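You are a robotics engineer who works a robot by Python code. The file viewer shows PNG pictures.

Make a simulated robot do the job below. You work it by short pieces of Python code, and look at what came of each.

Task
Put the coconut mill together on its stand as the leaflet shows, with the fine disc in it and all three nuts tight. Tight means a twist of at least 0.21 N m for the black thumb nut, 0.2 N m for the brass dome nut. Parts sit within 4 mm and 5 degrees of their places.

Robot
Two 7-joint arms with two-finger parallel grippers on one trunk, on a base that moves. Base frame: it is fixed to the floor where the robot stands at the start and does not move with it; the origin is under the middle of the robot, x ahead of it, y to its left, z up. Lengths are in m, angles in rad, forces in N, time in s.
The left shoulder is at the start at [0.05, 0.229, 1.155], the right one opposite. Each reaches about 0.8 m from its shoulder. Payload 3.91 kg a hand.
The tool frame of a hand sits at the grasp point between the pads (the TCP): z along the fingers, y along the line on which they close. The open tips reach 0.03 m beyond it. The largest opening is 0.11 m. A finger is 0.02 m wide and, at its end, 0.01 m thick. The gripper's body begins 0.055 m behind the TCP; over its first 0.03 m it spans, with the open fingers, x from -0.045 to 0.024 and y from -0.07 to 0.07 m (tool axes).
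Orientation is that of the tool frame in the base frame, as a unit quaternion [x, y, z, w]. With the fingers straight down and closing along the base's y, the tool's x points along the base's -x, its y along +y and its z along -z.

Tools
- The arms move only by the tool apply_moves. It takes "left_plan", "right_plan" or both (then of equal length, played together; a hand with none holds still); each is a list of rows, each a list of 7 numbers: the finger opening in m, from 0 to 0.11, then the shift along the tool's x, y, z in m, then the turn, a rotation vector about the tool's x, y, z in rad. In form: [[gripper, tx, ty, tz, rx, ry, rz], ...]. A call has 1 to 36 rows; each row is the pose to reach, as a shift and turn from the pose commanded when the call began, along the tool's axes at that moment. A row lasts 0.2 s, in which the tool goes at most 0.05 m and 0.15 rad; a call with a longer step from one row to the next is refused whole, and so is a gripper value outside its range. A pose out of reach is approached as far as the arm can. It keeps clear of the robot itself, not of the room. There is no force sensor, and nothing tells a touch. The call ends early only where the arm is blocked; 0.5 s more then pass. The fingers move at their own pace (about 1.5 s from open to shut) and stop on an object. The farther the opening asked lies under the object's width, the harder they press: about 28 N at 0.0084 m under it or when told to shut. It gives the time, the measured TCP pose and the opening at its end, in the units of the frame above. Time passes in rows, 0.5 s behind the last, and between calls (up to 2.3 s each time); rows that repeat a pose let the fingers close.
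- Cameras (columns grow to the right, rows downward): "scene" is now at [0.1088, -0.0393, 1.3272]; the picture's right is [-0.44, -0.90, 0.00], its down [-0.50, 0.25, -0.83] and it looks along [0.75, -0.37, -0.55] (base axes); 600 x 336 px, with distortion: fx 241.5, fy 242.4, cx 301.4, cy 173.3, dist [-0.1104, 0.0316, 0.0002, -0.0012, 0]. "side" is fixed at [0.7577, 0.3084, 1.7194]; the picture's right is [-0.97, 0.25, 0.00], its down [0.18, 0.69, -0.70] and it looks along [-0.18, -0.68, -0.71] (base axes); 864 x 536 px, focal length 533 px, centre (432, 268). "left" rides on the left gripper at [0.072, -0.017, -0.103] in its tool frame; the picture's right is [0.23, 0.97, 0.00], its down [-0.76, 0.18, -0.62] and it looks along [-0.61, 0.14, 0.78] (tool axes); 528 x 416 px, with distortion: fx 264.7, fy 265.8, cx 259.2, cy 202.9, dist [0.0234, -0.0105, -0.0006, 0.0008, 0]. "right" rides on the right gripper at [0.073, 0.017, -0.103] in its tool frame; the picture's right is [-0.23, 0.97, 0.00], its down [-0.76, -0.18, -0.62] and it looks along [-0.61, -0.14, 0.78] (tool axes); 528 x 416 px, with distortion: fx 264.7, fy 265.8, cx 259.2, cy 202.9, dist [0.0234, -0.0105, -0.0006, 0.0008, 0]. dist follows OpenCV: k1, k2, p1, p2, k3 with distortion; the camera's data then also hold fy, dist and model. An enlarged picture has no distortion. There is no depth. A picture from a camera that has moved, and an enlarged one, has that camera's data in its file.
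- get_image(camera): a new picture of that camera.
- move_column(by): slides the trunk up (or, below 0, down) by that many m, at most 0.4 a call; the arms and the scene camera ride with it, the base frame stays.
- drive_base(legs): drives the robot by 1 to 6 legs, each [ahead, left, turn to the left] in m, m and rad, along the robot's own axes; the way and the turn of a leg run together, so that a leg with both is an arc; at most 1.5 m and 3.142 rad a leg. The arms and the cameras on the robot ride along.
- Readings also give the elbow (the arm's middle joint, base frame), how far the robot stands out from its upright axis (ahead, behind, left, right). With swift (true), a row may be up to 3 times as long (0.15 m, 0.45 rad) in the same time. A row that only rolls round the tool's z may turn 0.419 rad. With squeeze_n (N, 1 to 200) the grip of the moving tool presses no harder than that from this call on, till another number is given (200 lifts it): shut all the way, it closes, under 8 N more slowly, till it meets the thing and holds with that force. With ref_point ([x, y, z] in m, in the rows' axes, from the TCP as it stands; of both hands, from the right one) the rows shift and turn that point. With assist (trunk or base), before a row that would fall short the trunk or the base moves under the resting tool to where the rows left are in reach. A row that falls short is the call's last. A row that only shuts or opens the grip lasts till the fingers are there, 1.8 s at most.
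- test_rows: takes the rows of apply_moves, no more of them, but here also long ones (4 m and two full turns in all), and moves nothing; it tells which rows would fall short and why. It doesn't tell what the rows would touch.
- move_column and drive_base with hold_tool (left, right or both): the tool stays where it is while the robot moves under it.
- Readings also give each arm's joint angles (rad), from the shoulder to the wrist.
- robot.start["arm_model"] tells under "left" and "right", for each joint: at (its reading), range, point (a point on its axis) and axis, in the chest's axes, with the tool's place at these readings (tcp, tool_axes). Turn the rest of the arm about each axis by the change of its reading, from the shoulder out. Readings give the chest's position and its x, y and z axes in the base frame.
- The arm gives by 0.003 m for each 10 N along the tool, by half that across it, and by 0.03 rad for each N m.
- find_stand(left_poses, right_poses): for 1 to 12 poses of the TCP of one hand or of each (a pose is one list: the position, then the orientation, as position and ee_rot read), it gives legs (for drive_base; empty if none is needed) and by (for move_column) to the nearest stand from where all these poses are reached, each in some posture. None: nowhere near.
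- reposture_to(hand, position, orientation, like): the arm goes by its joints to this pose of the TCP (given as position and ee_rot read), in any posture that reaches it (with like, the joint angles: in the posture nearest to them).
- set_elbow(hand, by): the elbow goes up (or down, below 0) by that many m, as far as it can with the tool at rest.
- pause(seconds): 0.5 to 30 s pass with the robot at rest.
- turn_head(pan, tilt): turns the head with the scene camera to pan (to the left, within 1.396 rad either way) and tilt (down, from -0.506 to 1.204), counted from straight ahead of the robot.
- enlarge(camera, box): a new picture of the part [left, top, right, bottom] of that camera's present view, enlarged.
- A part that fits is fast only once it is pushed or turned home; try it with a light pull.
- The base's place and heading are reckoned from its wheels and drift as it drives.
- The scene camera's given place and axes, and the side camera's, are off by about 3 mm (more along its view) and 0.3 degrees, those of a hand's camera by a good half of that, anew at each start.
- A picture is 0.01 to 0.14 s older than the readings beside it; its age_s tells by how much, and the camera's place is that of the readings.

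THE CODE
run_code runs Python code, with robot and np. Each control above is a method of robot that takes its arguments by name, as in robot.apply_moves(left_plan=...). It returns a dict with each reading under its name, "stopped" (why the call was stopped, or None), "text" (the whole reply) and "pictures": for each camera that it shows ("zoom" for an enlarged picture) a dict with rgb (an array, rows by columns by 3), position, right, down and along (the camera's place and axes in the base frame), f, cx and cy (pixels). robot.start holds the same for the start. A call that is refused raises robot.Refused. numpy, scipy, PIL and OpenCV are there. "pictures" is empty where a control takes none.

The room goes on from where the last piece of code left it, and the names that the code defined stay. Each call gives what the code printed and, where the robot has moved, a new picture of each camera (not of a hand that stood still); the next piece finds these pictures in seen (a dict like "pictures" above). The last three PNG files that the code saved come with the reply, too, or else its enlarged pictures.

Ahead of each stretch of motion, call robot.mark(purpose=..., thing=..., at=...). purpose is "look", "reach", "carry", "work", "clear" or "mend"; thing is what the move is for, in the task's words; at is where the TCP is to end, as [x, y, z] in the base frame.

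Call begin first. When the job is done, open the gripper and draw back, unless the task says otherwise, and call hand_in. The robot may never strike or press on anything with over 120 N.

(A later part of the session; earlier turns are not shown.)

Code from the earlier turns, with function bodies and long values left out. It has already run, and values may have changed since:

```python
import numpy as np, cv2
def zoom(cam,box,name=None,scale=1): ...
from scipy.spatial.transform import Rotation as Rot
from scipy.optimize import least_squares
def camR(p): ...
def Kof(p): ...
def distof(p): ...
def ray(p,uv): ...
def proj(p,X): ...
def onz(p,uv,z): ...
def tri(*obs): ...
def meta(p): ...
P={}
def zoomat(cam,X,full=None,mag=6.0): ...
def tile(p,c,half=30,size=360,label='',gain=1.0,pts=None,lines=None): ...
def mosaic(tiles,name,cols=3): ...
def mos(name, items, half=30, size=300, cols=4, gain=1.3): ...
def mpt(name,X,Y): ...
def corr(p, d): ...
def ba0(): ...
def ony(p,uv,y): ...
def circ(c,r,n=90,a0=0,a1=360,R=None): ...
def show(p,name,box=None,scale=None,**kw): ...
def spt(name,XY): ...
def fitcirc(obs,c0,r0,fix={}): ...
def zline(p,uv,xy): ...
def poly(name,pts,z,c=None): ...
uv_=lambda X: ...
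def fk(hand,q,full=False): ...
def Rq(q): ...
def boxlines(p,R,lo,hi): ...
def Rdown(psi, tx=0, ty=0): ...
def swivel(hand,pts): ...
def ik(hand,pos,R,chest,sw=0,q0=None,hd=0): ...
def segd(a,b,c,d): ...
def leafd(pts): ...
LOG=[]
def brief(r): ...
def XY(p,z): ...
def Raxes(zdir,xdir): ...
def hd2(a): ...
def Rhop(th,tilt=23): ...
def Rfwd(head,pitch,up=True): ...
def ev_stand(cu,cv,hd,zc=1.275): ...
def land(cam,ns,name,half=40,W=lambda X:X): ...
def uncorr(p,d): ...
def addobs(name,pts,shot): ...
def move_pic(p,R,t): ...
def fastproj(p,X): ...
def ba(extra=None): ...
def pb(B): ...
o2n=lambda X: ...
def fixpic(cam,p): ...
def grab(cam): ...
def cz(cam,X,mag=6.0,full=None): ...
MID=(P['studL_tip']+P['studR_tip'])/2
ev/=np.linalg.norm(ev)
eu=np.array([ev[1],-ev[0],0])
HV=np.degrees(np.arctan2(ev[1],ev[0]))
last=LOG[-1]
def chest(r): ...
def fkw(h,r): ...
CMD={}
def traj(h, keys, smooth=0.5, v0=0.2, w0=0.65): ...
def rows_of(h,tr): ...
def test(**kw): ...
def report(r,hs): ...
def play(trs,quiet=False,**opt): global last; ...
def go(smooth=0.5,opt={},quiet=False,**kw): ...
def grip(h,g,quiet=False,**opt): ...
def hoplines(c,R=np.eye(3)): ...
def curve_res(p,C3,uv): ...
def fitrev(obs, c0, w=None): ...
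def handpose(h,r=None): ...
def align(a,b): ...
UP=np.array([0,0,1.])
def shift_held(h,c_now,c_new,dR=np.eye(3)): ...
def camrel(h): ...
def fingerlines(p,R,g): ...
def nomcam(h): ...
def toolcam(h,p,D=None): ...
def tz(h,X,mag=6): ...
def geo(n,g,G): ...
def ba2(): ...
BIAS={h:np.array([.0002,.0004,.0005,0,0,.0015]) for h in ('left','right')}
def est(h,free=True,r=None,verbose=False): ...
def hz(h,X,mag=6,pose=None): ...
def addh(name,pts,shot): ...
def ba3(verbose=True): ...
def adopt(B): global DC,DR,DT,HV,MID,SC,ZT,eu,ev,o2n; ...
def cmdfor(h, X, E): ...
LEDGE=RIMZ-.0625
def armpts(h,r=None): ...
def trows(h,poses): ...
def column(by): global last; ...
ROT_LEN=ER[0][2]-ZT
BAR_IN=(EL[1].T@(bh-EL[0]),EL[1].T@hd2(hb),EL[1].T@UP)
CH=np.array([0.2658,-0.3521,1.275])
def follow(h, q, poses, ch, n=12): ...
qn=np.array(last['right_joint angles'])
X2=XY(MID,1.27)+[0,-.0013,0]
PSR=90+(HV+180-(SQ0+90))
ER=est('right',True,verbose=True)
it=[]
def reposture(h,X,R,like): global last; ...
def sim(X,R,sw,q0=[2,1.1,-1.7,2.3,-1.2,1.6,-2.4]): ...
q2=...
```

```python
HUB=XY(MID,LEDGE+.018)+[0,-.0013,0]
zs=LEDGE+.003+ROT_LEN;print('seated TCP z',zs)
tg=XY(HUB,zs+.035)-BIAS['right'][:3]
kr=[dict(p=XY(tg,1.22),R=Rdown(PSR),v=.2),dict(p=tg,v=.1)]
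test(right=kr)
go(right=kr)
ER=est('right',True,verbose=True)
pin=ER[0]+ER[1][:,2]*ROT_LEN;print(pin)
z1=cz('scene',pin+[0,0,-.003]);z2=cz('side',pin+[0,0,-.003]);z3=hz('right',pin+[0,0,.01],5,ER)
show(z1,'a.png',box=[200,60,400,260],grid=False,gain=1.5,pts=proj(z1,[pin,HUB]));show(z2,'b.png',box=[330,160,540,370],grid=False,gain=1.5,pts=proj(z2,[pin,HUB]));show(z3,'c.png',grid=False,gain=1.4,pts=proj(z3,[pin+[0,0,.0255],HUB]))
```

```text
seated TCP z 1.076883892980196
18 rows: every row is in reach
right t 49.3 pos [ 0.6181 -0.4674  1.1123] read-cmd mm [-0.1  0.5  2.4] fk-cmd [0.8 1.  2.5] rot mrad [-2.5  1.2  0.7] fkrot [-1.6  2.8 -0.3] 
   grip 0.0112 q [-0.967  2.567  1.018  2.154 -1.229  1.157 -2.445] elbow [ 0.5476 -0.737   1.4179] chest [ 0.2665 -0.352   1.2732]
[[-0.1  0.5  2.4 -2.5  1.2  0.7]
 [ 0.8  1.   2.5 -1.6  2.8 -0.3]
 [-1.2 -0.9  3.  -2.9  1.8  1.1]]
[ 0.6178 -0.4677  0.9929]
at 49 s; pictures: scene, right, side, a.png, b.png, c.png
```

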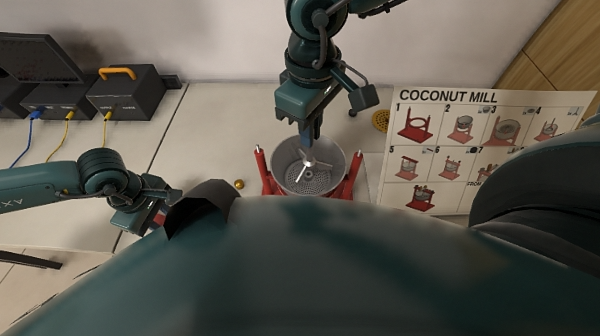

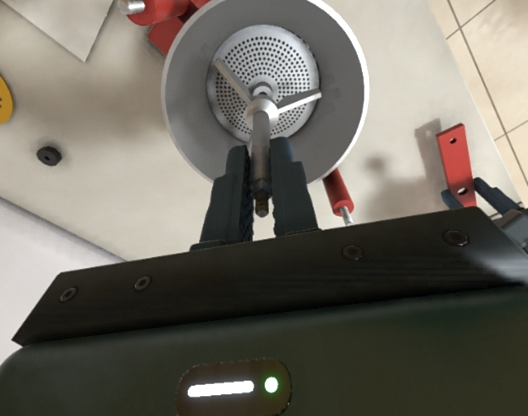

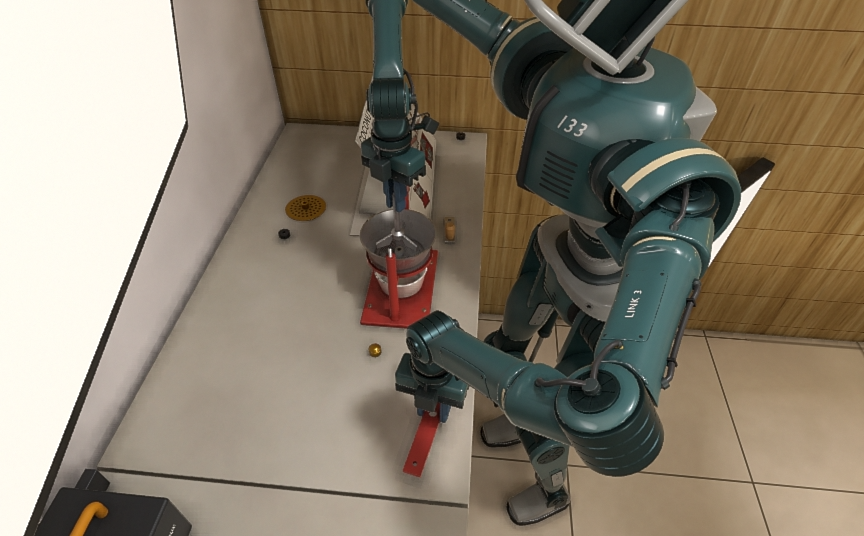

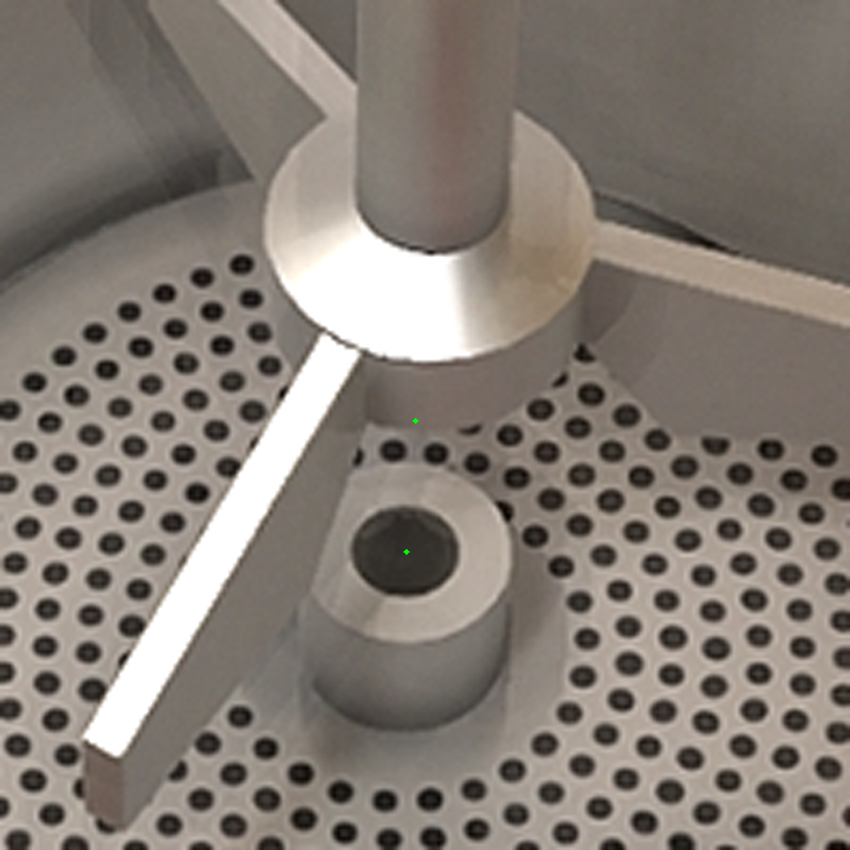

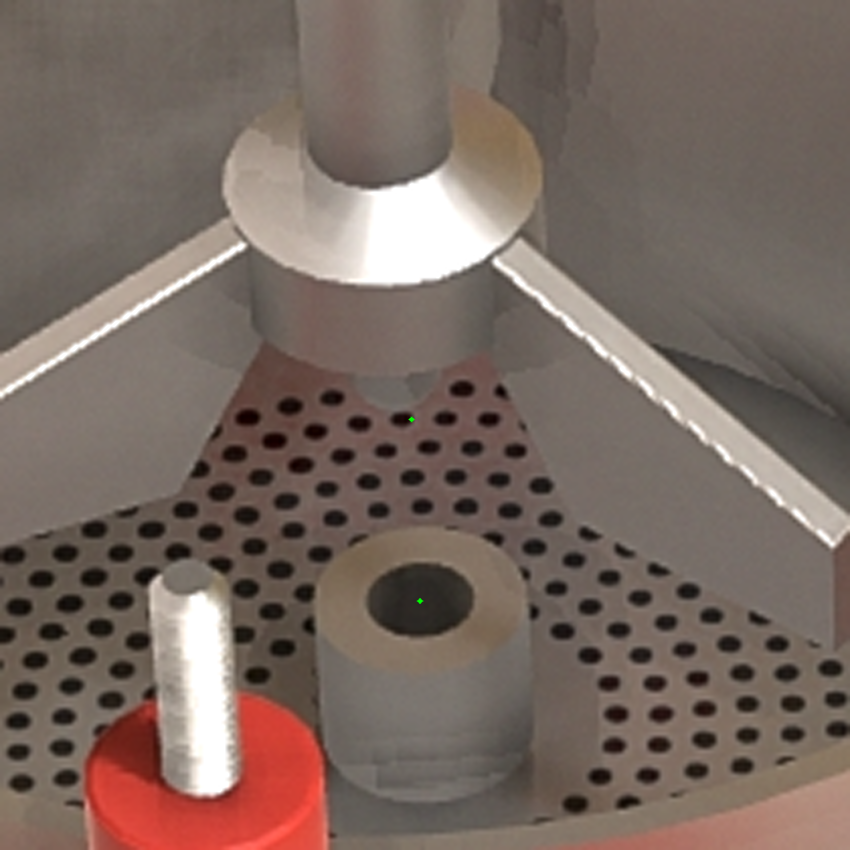

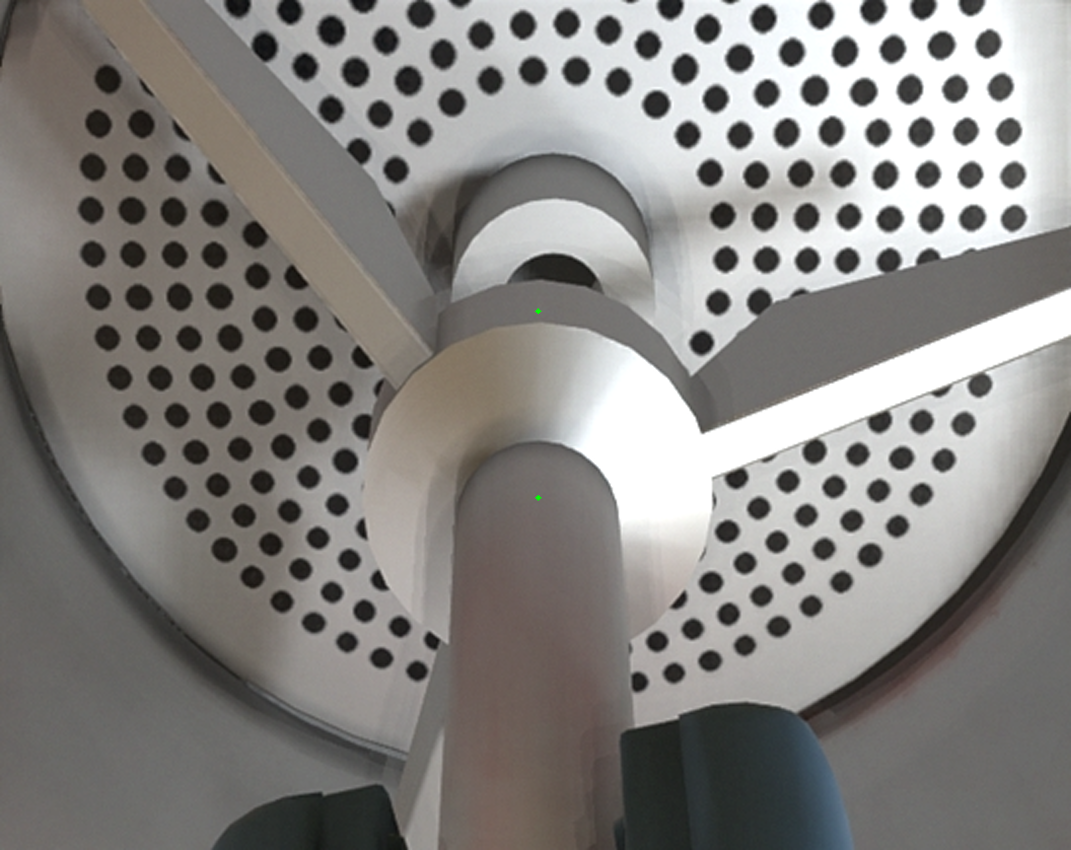

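```python
oa=spt('a.png',[(265,222),(594,228),(430,359),(300,315),(560,315)]);ob=spt('b.png',[(224,185),(542,178),(385,284),(260,250),(510,243)]);oc=spt('c.png',[(365,490),(712,495),(545,323),(410,378),(670,378),(400,600),(680,595)])
f1=fitcirc([oa,ob],pin+[0,0,.0255],.0129);h1,e=tri(spt('a.png',(405,551)),spt('b.png',(420,599)));print(f1,h1,e,'offset',(f1[0][:3]-h1)*1000)
f2=fitcirc([oc],pin+[0,0,.0255],.0129,{'z':f1[0][2]});h2=fitcirc([spt('c.png',[(453,290),(655,295),(553,198),(480,228),(628,228)])],HUB,.009,{'z':h1[2]});print(f2,h2,(f2[0][:3]-h2[0][:3])*1000)
print('pin tip',zline(*spt('b.png',(396,398)),f1[0][:2]),'hub bottom',fitcirc([spt('b.png',[(390,373),(290,353)])],pin+[0,0,.015],.0129,{'x':f1[0][0],'y':f1[0][1],'r':f1[0][3]}))
```

```text
(array([ 0.6187, -0.4686,  1.0189,  0.013 ]), array([-0.3, -0.2, -0.9,  0.7,  0.5,  0.1, -0.2, -0.4, -0. ,  0.5])) [ 0.618  -0.4674  0.9727] [0.03, 0.03] offset [ 0.6922 -1.2333 46.2236]
(array([ 0.6178, -0.4676,  1.0189,  0.013 ]), array([-0.3, -0.6, -0.4,  0.2,  0.8,  0.3,  0.1])) (array([ 0.6168, -0.4665,  0.9727,  0.009 ]), array([-0.2, -0.1, -0.7,  0.6,  0.5])) [ 0.9733 -1.1444 46.2236]
pin tip (array([ 0.6188, -0.4686,  0.9947]), np.float64(0.00010467480385708556)) hub bottom (array([ 0.6187, -0.4686,  1.0093,  0.013 ]), array([-0.,  0.]))
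at 49 s; pictures: none, as the robot has not moved
```

```python
HUB=h1.copy()
p0=CMD['right'][0];d=np.array([-.0008,.0012,0])
go(right=[dict(p=p0+d+[0,0,-.012],v=.04),dict(p=p0+d+[0,0,-.0353],v=.022)],smooth=.3)
z2=cz('side',HUB+[0,0,.005]);show(z2,'b.png',box=[300,130,570,400],grid=False,gain=1.5,pts=proj(z2,[HUB+[0,0,.0105],HUB]))
z1=cz('scene',HUB+[0,0,.005]);show(z1,'a.png',box=[170,40,430,300],grid=False,gain=1.5,pts=proj(z1,[HUB+[0,0,.0105],HUB]))
```

```text
right t 51.5 pos [ 0.6168 -0.4664  1.0763] read-cmd mm [-0.6  0.3  1.7] fk-cmd [-1.6  0.2  2.1] rot mrad [-1.3  3.8 -1.2] fkrot [-2.6  3.9 -0.5] 
   grip 0.0112 q [-1.096  2.562  1.04   2.162 -1.361  1.154 -2.379] elbow [ 0.5595 -0.7366  1.3825] chest [ 0.265  -0.3531  1.2715]
at 51 s; pictures: scene, right, side, b.png, a.png
```

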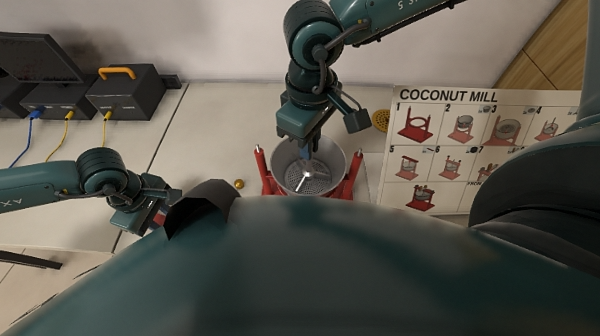

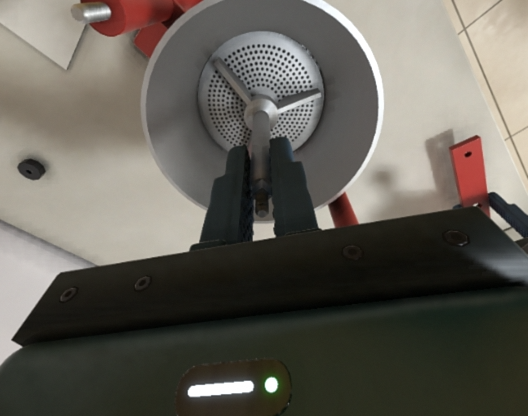

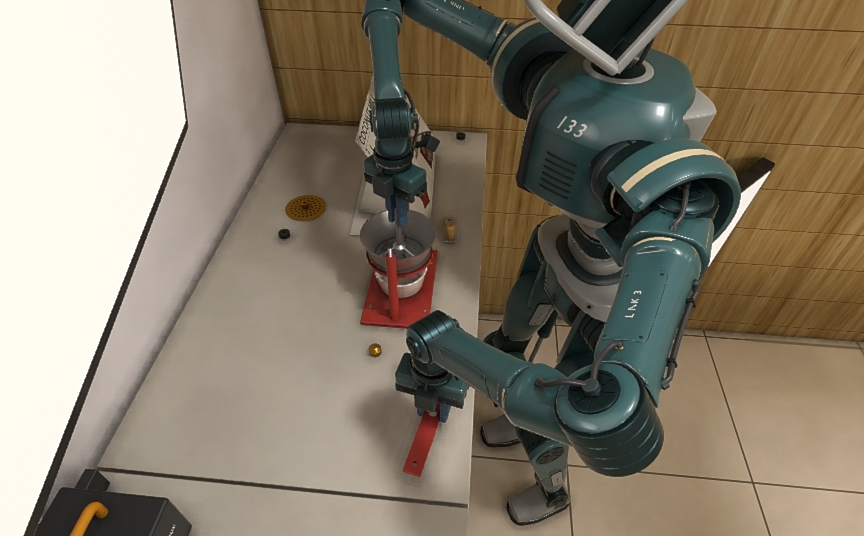

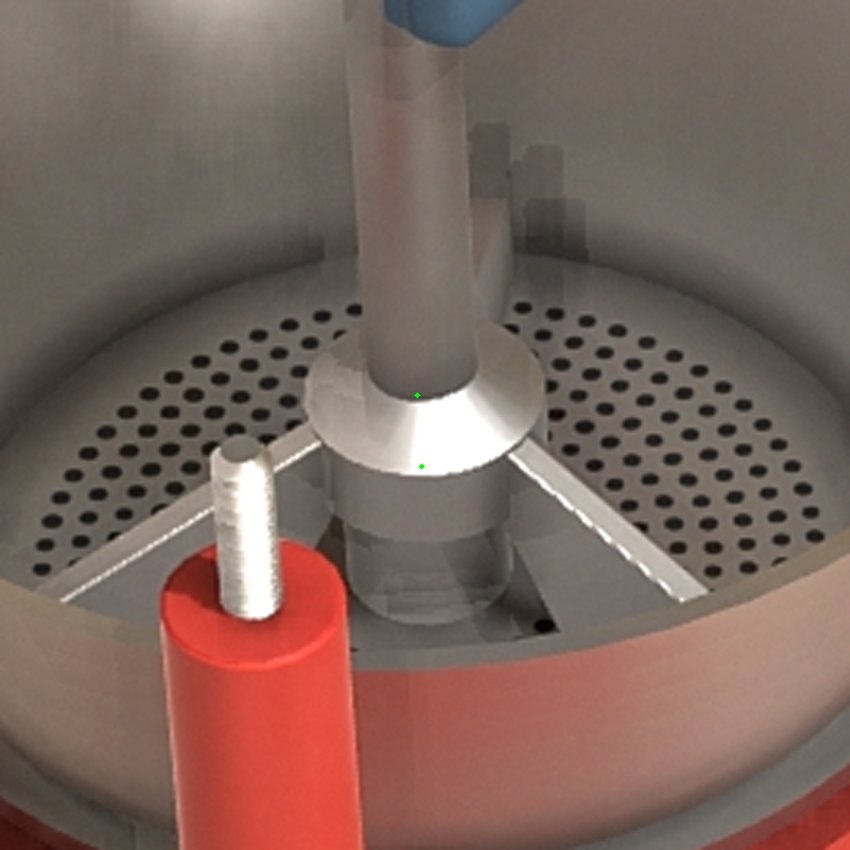

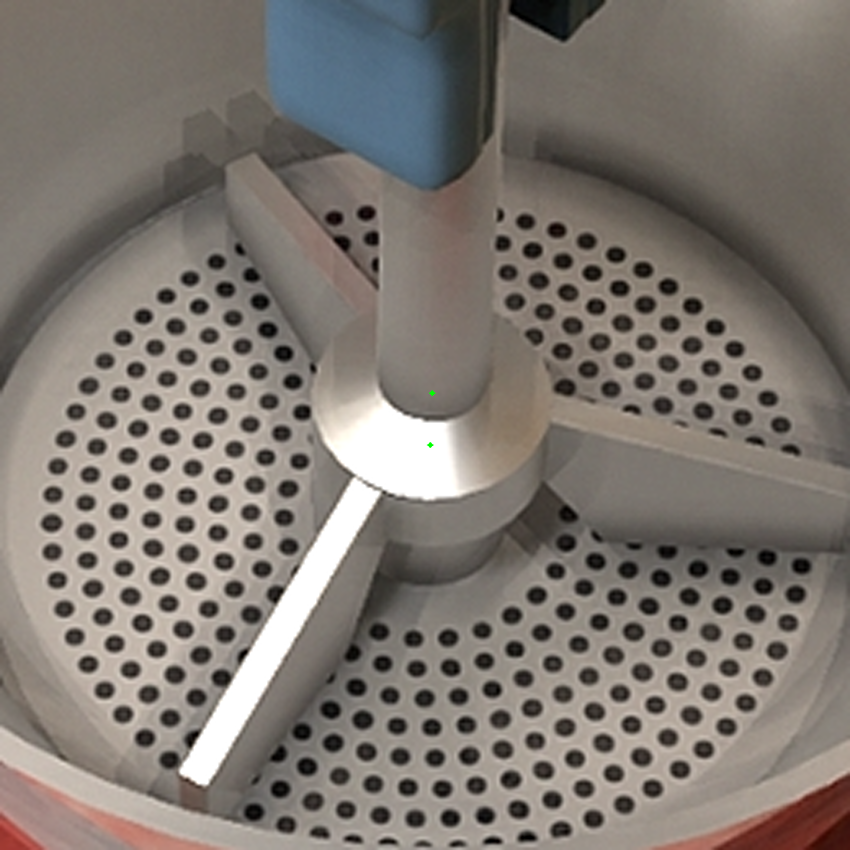

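```python
p0=CMD['right'][0]
robot.mark(purpose='clear',thing='rotor',at=[.61,-.56,1.24])
grip('right',.04,quiet=True)
kr=[dict(p=XY(p0,1.145),v=.12),dict(p=[.61,-.56,1.24],R=Rdown(170),v=.2,g=.044)]
go(right=kr)
TIP=XY(HUB,.9577+.1373)
it=[]
for c_ in ('scene','side'):
    z=cz(c_,TIP)
    for n,X in (('tip',TIP),('studL_tip',P['studL_tip']),('studR_tip',P['studR_tip'])):
        z=cz(c_,X);it.append((c_+'|'+n,z,proj(z,X),proj(z,X)))
mos('a.png',it,half=40,size=400,cols=3,gain=1.3)
qn=np.array(last['right_joint angles']);CH=np.array([0.2658,-0.3521,1.273])
```

```text
right t 55.0 pos [ 0.6116 -0.5589  1.2419] read-cmd mm [1.6 1.1 1.9] fk-cmd [1.2 2.3 0.9] rot mrad [ 1.8 -2.2 -1.7] fkrot [ 1.  -2.2 -2.6] 
   grip 0.0443 q [-0.644  2.239  1.068  2.114 -0.979  1.536 -1.904] elbow [ 0.4509 -0.8112  1.4317] chest [ 0.2668 -0.3508  1.2708]
at 55 s; pictures: scene, right, side, a.png
```

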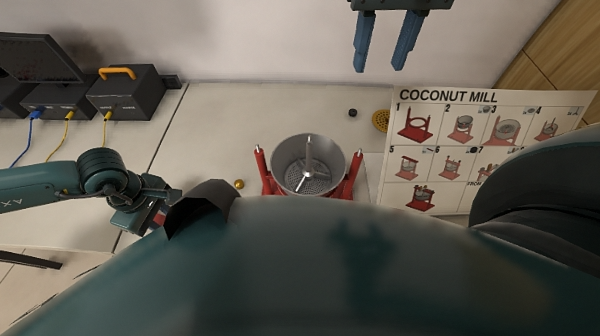

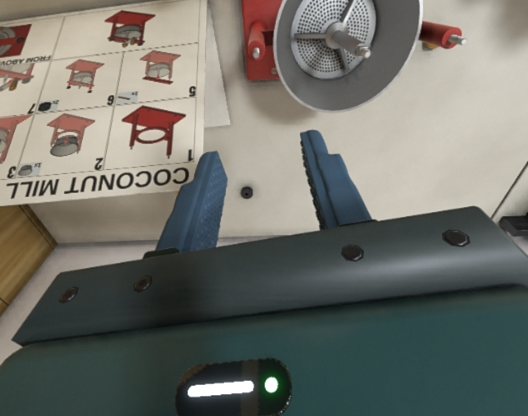

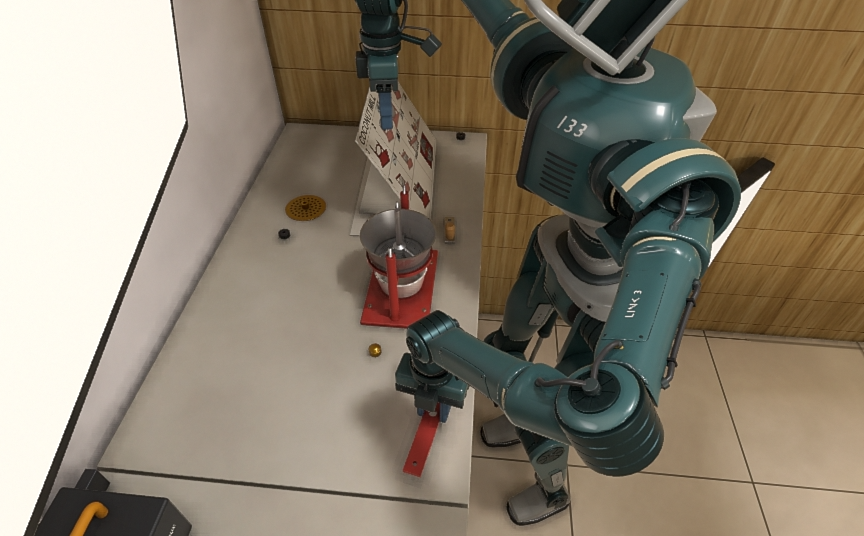

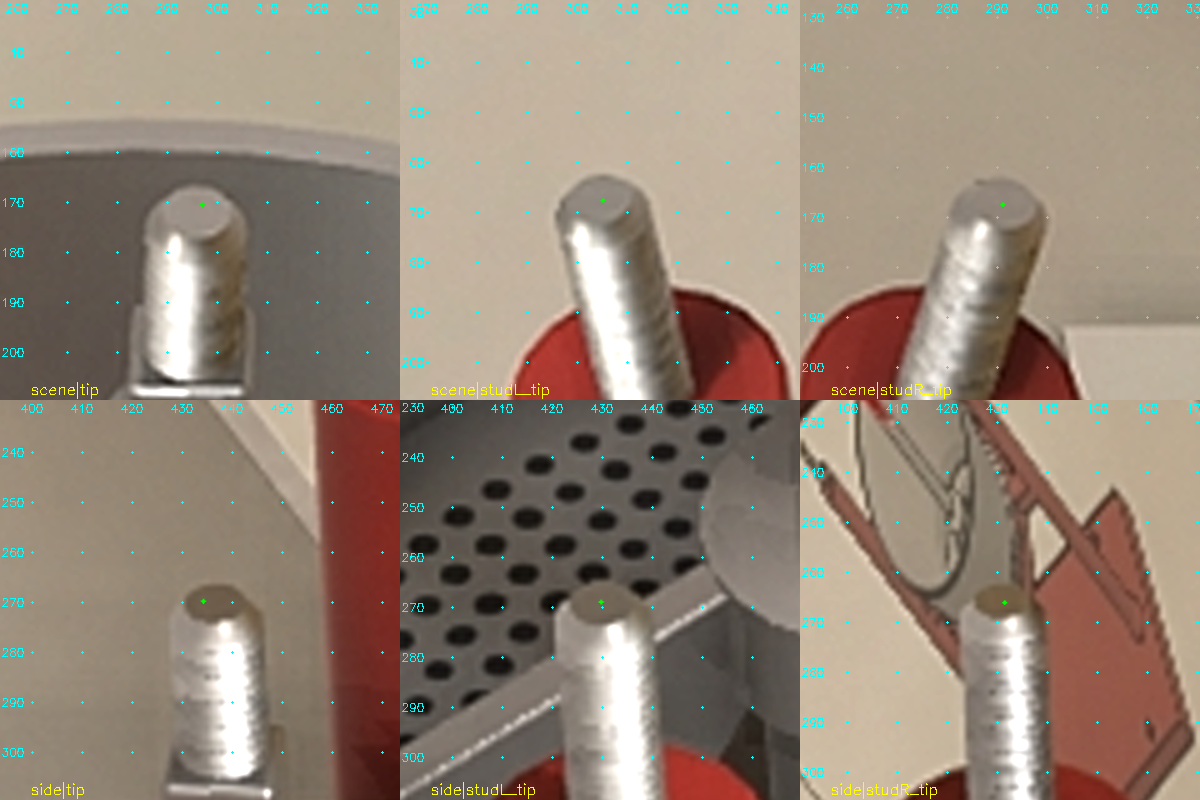

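```python
TIP,e=tri(mpt('a.png',197,211)[1:],mpt('a.png',216,602)[1:]);print(TIP,e,(TIP-MID)*1000)
addobs('a.png',[(603,200),(1001,203)],6)
BIAS['right'][:]=[0,.0005,.002,0,.002,.0005]
ER=est('right',True,verbose=True);it=[]
for n,X in (('studL_tip',P['studL_tip']),('studR_tip',P['studR_tip']),('nutA',P['nutA']),('tip',TIP)):
    z=hz('right',X,6,ER);it.append(('right|'+n,z,proj(z,X),proj(z,X)))
mos('b.png',it,half=50,gain=1.3)
```

```text
[ 0.6173 -0.4668  1.0953] [0.07, 0.07] [-0.7259 -0.6431 30.5108]
[[ 1.6  1.1  1.9  1.8 -2.2 -1.7]
 [ 1.2  2.3  0.9  1.  -2.2 -2.6]
 [-0.4  0.   3.9  1.  -1.7 -0.9]]
at 55 s; pictures: b.png
```

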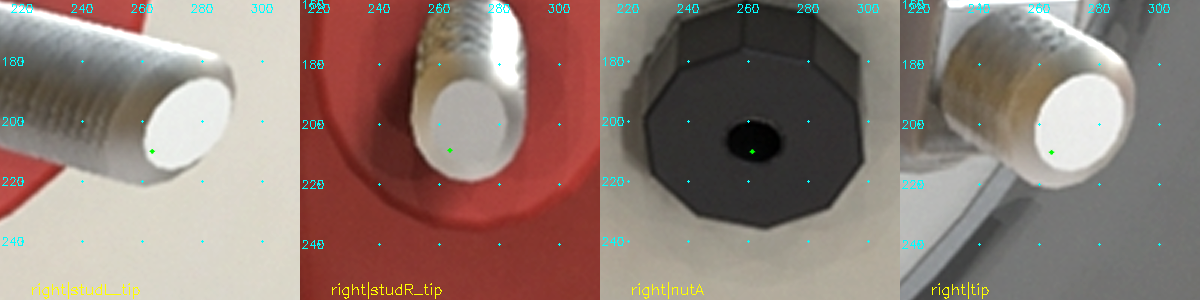

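```python
addh('b.png',[(188,124),(469,122),(754,140)],6)
B4=ba3()
```

```text
G [ 23.3656 -63.7855  25.448   46.3586   9.9984   1.0084  30.0424]
scene [0.8075 2.9031 2.8519] [-0.2683 -0.0268  0.417 ]
side [ 1.8926  1.6183 -2.5317] [0.1455 0.0941 0.0985]
right [-1.1094  0.5864  0.587 ] [-0.0977 -0.0291 -0.1141]
left [ 0.4391  0.6735 -1.0715] [ 0.1308 -0.082   0.1539]
drift [-2.7244  1.0329  3.3528]
left0 [ 0.07  0.42 -0.4  -0.4  -0.18  0.  ]
left1 [ 0.3  -1.04 -1.09  0.9  -0.06 -0.07]
left2e [ 0.19  0.19  0.04 -0.1   0.09  0.02]
left3e [ 0.21  0.05  0.01 -0.03  0.11  0.03]
left4e [-0.21 -0.   -0.    0.   -0.1  -0.02]
right0 [ 0.05 -0.3   0.14  0.34  0.01  0.01]
right1 [ 0.88 -0.54  0.4   0.92 -0.53  1.68]
right3e [-0.14  0.29  0.07 -0.15 -0.07 -0.02]
right4e [ 0.19  0.02  0.   -0.01  0.08  0.01]
right5e [ 0.34  0.25  0.28 -0.44  0.67 -0.18]
right6e [-0.31  0.07  0.17 -0.17 -0.24 -0.1 ]
scene0 [ 0.2  -0.13  0.2  -0.1  -0.17  0.19]
scene1 [-0.09  0.18  0.05  0.01  0.21  0.01]
scene6 [-0.06  0.11 -0.18 -0.08 -0.06  0.06]
barL [ 0.6838 -0.0546  0.8687] [-0.2 -0.4  1.3]
barR [ 0.5828 -0.2126  0.8687] [-0.1  0.1  1.3]
barmid [ 0.6333 -0.1336  0.8686] [-0.2 -0.2  1.3]
crankhole [ 0.4571 -0.6469  0.8687] [-0.3  1.6  1.3]
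disc hub [ 0.7762 -0.1855  0.8787] [-0.6 -0.2  1.3]
leaf TL [ 0.6626 -0.6464  1.1256] [-0.7  1.2  0.4]
leaf TR [ 0.5391 -1.0483  1.1255] [-0.8  3.2  0.6]
nutA [ 0.8534 -0.6951  0.8758] [-1.5  1.5  1.5]
nutB [ 0.3208 -1.004   0.8758] [-0.3  3.4  1.5]
rotor [ 0.7282 -0.9503  0.9979] [-1.5  2.9  1.2]
scr_bl [ 0.6951 -0.4194  0.8742] [-0.7  0.7  1.3]
scr_fl [ 0.5883 -0.38    0.8742] [-0.3  0.7  1.3]
scr_fr [ 0.5399 -0.5113  0.8742] [-0.3  1.1  1.3]
studL_tip [ 0.65   -0.3773  1.0655] [-0.5  0.6  0.8]
studR_tip [ 0.5851 -0.5533  1.0655] [-0.4  1.1  0.7]
res scene1 leaf TL [1.  0.9]
res right1 nutA [-0.3 -1.1]
at 55 s; pictures: none, as the robot has not moved
```

```python
adopt(B4)
RINGZ=o2n([0.6205,-0.4655,0.9691])[2];POSTZ=o2n([0.6531,-0.3776,1.0456])[2];print(POSTZ)
TIP,e=tri(*[(cz(c_,TIP),uv) for c_,uv in (('scene',mpt('a.png',197,211)[2]),('side',mpt('a.png',216,602)[2]))]) if False else (TIP+[-.0004,.0008,.0007],0)
nA=P['nutA']
for X,ps,sw in [(XY(nA,1.22),90.2,35),(np.array([.76,-.66,1.25]),90.2,30),(np.array([.68,-.66,1.26]),126,20)]:
    q2=sim(X,Rdown(ps),sw,q0=[2,.6,-2,1,-1,1.4,-1.6])
    T=np.array([fk('right',qn+(q2-qn)*f)[0]+CH for f in np.linspace(0,1,7)]);print(np.round(T,3).tolist())
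```

```text
scale 1.0024863611087673 MID [ 0.6175 -0.4653  1.0655] ZT 0.860659396968537 HV 69.75725772642174
1.0448600859123736
[ 0.853 -0.695  1.22 ] 35 q [ 2.13  0.54 -2.35  0.9  -0.92  1.54 -1.41] min z 1.083 tip z 0.993 tilt 47.0 leaf 0.012
[[0.61, -0.56, 1.243], [0.639, -0.698, 1.258], [0.647, -0.777, 1.204], [0.687, -0.758, 1.126], [0.744, -0.683, 1.085], [0.8, -0.646, 1.102], [0.853, -0.695, 1.22]]
[ 0.76 -0.66  1.25] 30 q [ 2.44  0.73 -2.39  1.46 -0.95  1.51 -1.12] min z 1.169 tip z 1.072 tilt 41.0 leaf 0.01
[[0.61, -0.56, 1.243], [0.622, -0.68, 1.261], [0.625, -0.737, 1.229], [0.657, -0.711, 1.185], [0.699, -0.641, 1.168], [0.732, -0.605, 1.182], [0.76, -0.66, 1.25]]
[ 0.68 -0.66  1.26] 20 q [ 2.61  0.93 -2.36  1.79 -1.01  1.59 -1.57] min z 1.204 tip z 1.102 tilt 33.0 leaf 0.024
[[0.61, -0.56, 1.243], [0.611, -0.672, 1.265], [0.603, -0.725, 1.244], [0.621, -0.706, 1.213], [0.65, -0.651, 1.204], [0.67, -0.619, 1.217], [0.68, -0.66, 1.26]]
at 55 s; pictures: none, as the robot has not moved
```

```python
robot.mark(purpose='reach',thing='black thumb nut',at=XY(nA,.893).tolist())
for X,ps,sw in [(np.array([.69,-.66,1.27]),126,15),(np.array([.68,-.65,1.25]),126,5),(np.array([.66,-.64,1.23]),126,5)]:
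    q2=sim(X,Rdown(ps),sw,q0=[2,.6,-2,1,-1,1.4,-1.6])
    zmin=min(fk('right',qn+(q2-qn)*f)[0][2]+CH[2] for f in np.linspace(0,1,21))
    if zmin<1.19: print('skip');continue
    try:
        r=reposture('right',X,Rdown(ps),q2);break
    except robot.Refused as e: print('refused',e)
```

```text
[ 0.69 -0.66  1.27] 15 q [ 2.5   0.95 -2.2   1.73 -1.06  1.67 -1.56] min z 1.209 tip z 1.106 tilt 31.0 leaf 0.022
None
right t 61.3 pos [ 0.69   -0.6587  1.2702] read-cmd mm [0.  1.3 0.2] fk-cmd [ 1.3  1.5 -0.3] rot mrad [-3.6 -2.7  1.8] fkrot [-1.6 -5.3  2. ] 
   grip 0.0443 q [ 2.428  0.983 -2.089  1.735 -1.103  1.719 -1.532] elbow [ 0.4494 -0.8289  1.406 ] chest [ 0.2667 -0.3507  1.2712]
at 61 s; pictures: scene, right, side
```

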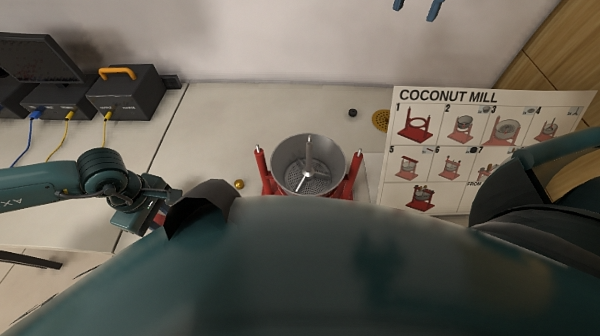

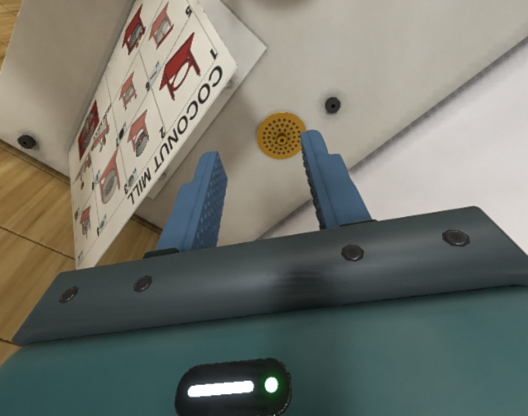

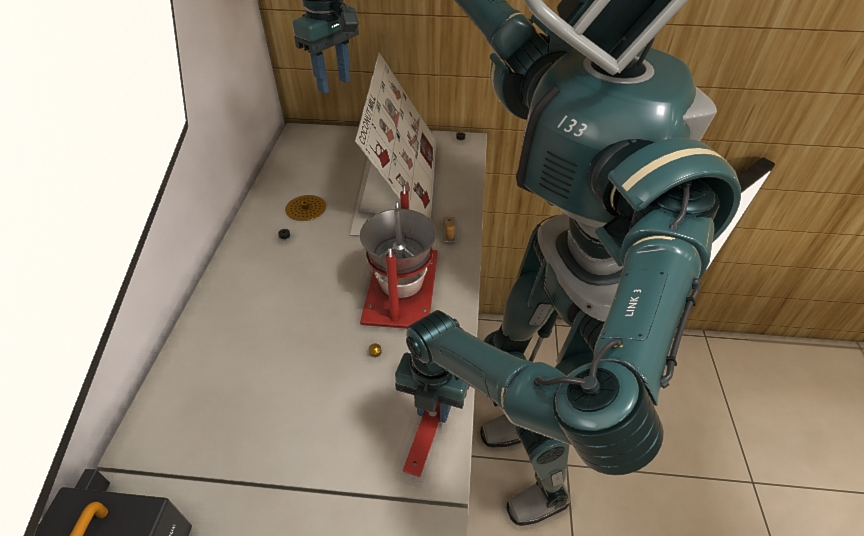

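```python
BIAS['left'][:3]=[.0003,.0005,.001];BIAS['right'][:]=[.0003,.001,.0003,0,0,.001]
p0=CMD['left'][0];RBp=Rdown(HV-180)
tg=XY(MID,TIP[2]+.007+.030)-BIAS['left'][:3]
kl=[dict(p=XY(p0,1.0),v=.18),dict(p=XY(p0,1.15)+[0,-.05,0],v=.22),dict(p=XY(tg,1.15),R=RBp,v=.2),dict(p=tg,v=.06)]
kr=[dict(p=XY(nA,1.17)+[-.02,0,0],R=Rdown(90.2),v=.16,g=.044),dict(p=XY(nA,1.02),v=.12)]
test(left=kl,right=kr)
robot.mark(purpose='carry',thing='bar',at=XY(MID,1.076).tolist())
go(left=kl,right=kr)
print('leaf',leafd(armpts('right')),'swivel',swivel('right',armpts('right')))
```

```text
17 rows: every row is in reach
left t 65.0 pos [ 0.6177 -0.4649  1.1333] read-cmd mm [0.5 0.9 1.3] fk-cmd [0.8 0.5 1.6] rot mrad [-2.8  0.5 -2.1] fkrot [-4.2 -0.4 -1.1] 
   grip 0.0296 q [ 1.88  -0.08  -1.71   1.576 -1.26   1.408 -0.319] elbow [ 0.6106 -0.1688  1.3634] chest [ 0.2664 -0.3525  1.2739]
right t 65.0 pos [ 0.8547 -0.6952  1.0201] read-cmd mm [ 1.3 -0.1  0.1] fk-cmd [ 1.1 -0.  -0.5] rot mrad [-2.8  2.8  5. ] fkrot [-2.6  2.5  3.5] 
   grip 0.0443 q [ 1.717  0.644 -2.14   1.009 -1.201  1.241 -1.306] elbow [ 0.5725 -0.7526  1.3033] chest [ 0.2664 -0.3525  1.2739]
leaf 0.1465411195917233 swivel 27.526494438371216
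at 65 s; pictures: scene, right, left, side
```

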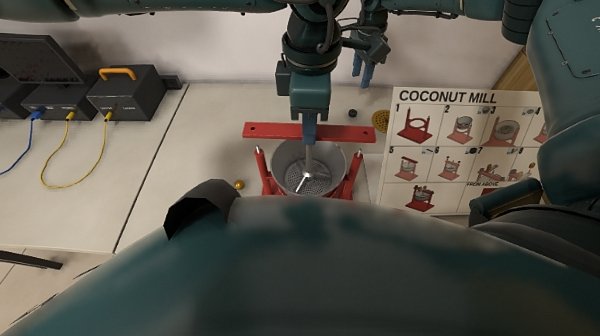

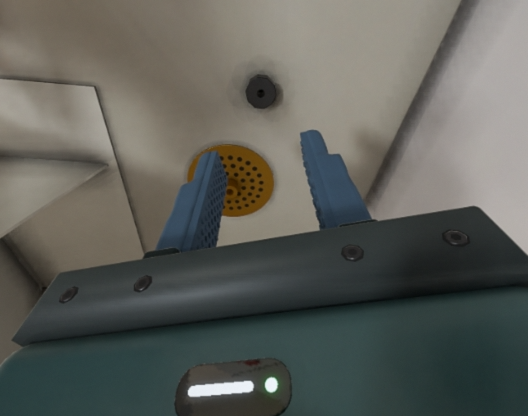

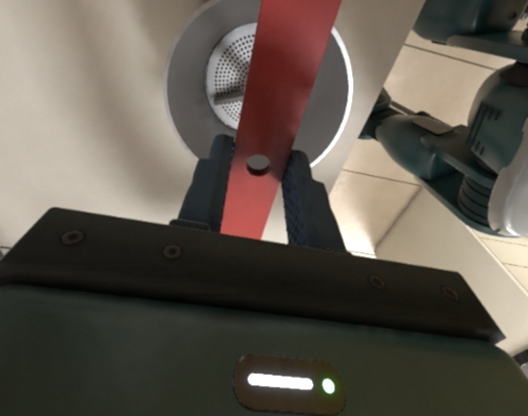

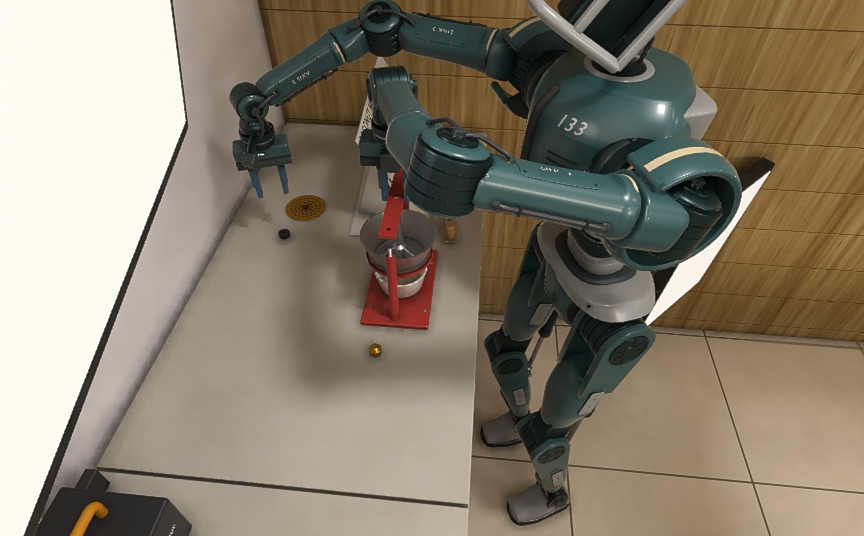

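```python
EL=est('left',True);HS=np.linalg.norm(P['studL_tip']-P['studR_tip'])/2
cb=EL[0]+EL[1]@BAR_IN[0]
def barviews(cb,name):
    it=[]
    for c_ in ('scene','side'):
        f=grab(c_)
        for n,X in (('holeL',cb+ev*HS),('holeR',cb-ev*HS),('studL_tip',P['studL_tip']),('studR_tip',P['studR_tip'])):
            if c_=='side' and n=='studR_tip': n,X='holeM',cb
            z=cz(c_,X,6,f);it.append((c_+'|'+n,z,proj(z,X),proj(z,X)))
    mos(name,it,half=36,size=300,cols=4,gain=1.3)
barviews(cb,'a.png');print(cb)
```

```text
[ 0.6173 -0.465   1.1099]
at 65 s; pictures: a.png
```

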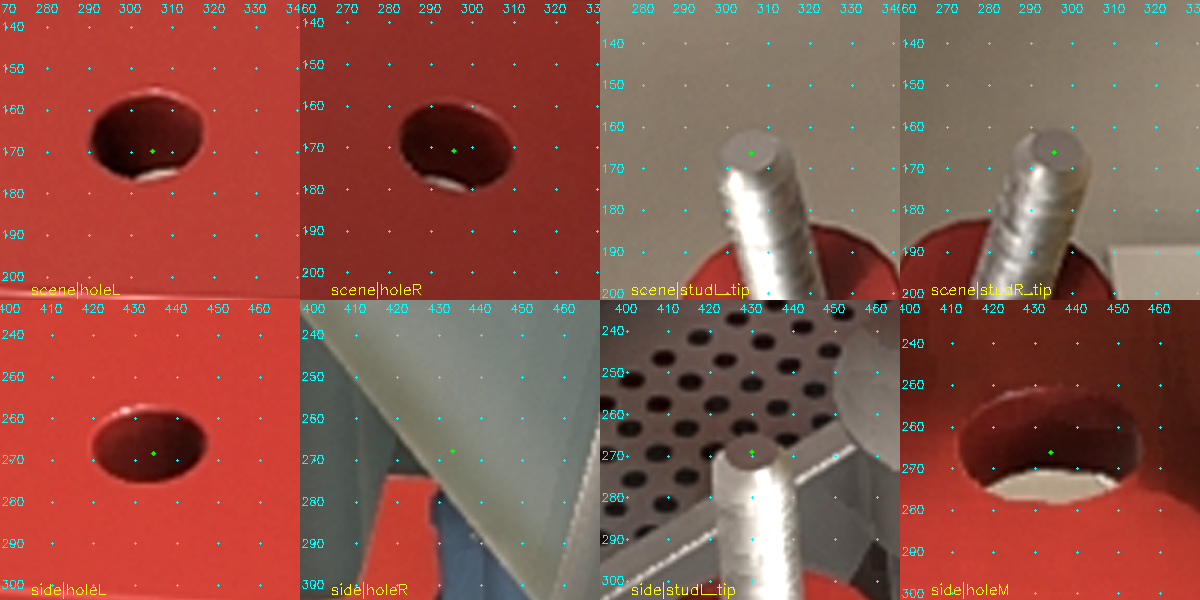

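```python
def refoff(name,refs):
    # mean image offset (in normalised units) of reference points per camera
    o={}
    for q in refs:
        l,p,uv=mpt(name,*q);c_,n=l.split('|');o.setdefault(c_,[]).append((uv-proj(p,P[n]))/p['f'])
    return {c_:np.mean(v,0) for c_,v in o.items()}
def fitbar(name,pts,refs,cb):
    off=refoff(name,refs);ob=[]
    for q in pts:
        l,p,uv=mpt(name,*q);c_,n=l.split('|');ob.append((p,uv-off.get(c_,0)*p['f'],{'L':1,'M':0,'R':-1}[n[-1]]))
    def res(x):
        d=ev+eu*x[3]+UP*x[4];d=d/np.linalg.norm(d)
        return np.r_[np.concatenate([proj(p,x[:3]+d*HS*s)-uv for p,uv,s in ob]),x[4]/.01*.3]
    s=least_squares(res,np.r_[cb,0,0],x_scale=1e-3);x=s.x
    print('centre',x[:3],'u,v off mm',(x[:3]-MID)@eu*1000,(x[:3]-MID)@ev*1000,'left end u,z mm',x[3]*HS*1000,x[4]*HS*1000,np.round(s.fun,2));return x
xb=fitbar('a.png',[(147,137),(457,146),(149,444),(1050,446)],[(752,150),(1054,149),(751,452)],cb)
print('tip off',(TIP-MID)@eu*1000,(TIP-MID)@ev*1000)
```

```text
centre [ 0.6172 -0.4648  1.1107] u,v off mm -0.4907457219799267 0.35465093322424 left end u,z mm 0.29742612214380004 0.14363579529433002 [ 0.43 -0.1  -0.52 -0.07  0.04  0.08  0.23 -0.2   0.05]
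tip off -0.3744459410497829 -0.8767784420533044
at 65 s; pictures: none, as the robot has not moved
```

```python
def rotz(a): return Rot.from_euler('z',a).as_matrix()
pa,Ra=shift_held('left',xb[:3],XY(MID,xb[2]-.006)-ev*.0001,rotz(xb[3]))
go(left=[dict(p=pa,R=Ra,v=.025),dict(p=XY(pa,pa[2]-.028),v=.025)],smooth=.3)
cb=XY(MID,xb[2]-.034);barviews(cb,'a.png')
```

```text
left t 67.1 pos [ 0.6195 -0.4665  1.0994] read-cmd mm [ 1.9 -0.1  1.4] fk-cmd [ 0.9  0.3 -0.2] rot mrad [-2.8  0.5 -5.3] fkrot [-3.6  1.2 -4.2] 
   grip 0.0296 q [ 1.845 -0.096 -1.777  1.581 -1.292  1.34  -0.312] elbow [ 0.6126 -0.1707  1.3517] chest [ 0.2662 -0.3523  1.2709]
at 67 s; pictures: scene, left, side, a.png
```

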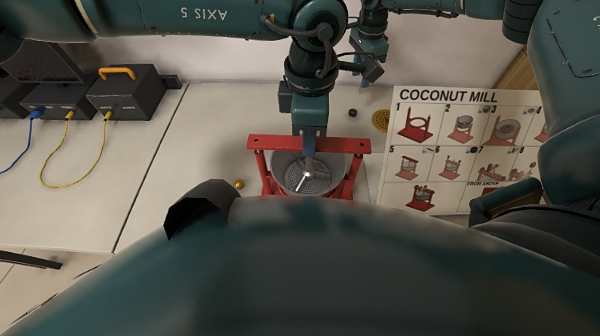

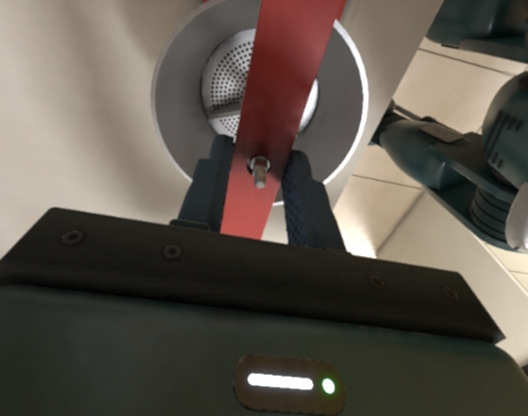

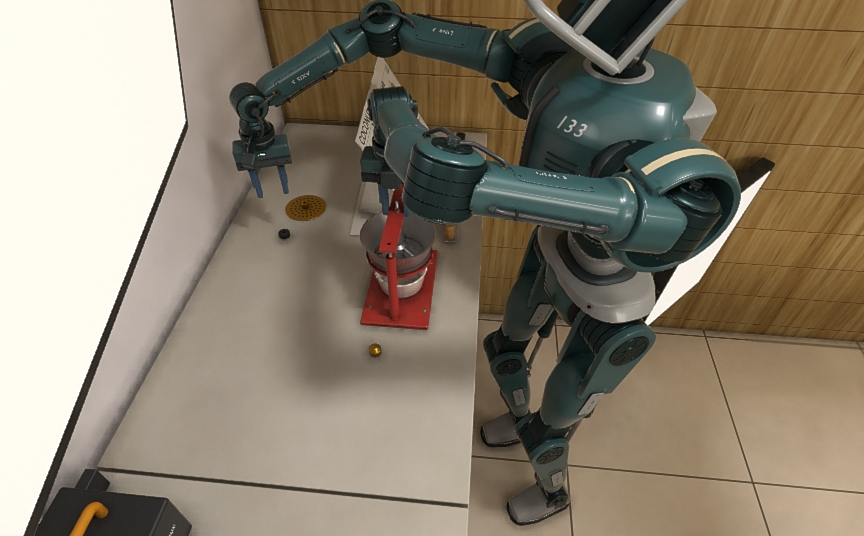

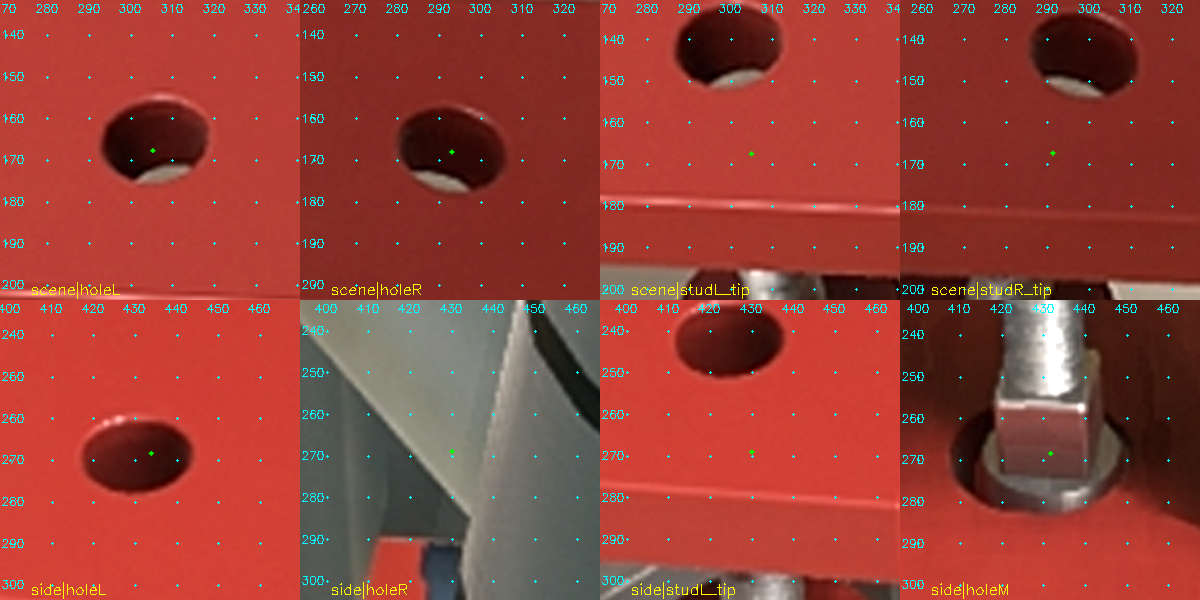

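```python
xb=fitbar('a.png',[(155,140),(452,149),(137,455),(1041,465)],[],cb)
pa,Ra=shift_held('left',xb[:3],XY(MID,xb[2]-.001),rotz(min(xb[3],.003)))
dz=xb[2]-.008-POSTZ;print(dz)
go(left=[dict(p=pa,R=Ra,t=.3),dict(p=XY(pa,pa[2]+.001-dz-.0003),v=.016)],smooth=.3)
cb=XY(MID,POSTZ+.008);barviews(cb,'a.png')
```

```text
centre [ 0.6184 -0.4657  1.076 ] u,v off mm 0.9538964946161546 -0.04250804644426079 left end u,z mm 0.10365025187342612 0.30132430797983895 [ 0.25  0.64 -0.95  0.54 -0.12  0.14 -0.63 -1.44  0.1 ]
0.02317847776621318
left t 69.4 pos [ 0.6165 -0.4652  1.0762] read-cmd mm [-0.2  0.9  1.7] fk-cmd [-0.1 -0.1  0.8] rot mrad [-3.9  2.1  0.8] fkrot [-4.6  1.2  0.8] 
   grip 0.0298 q [ 1.81  -0.105 -1.813  1.588 -1.328  1.302 -0.291] elbow [ 0.6158 -0.1749  1.3387] chest [ 0.2661 -0.3522  1.271 ]
at 69 s; pictures: scene, left, side, a.png
```

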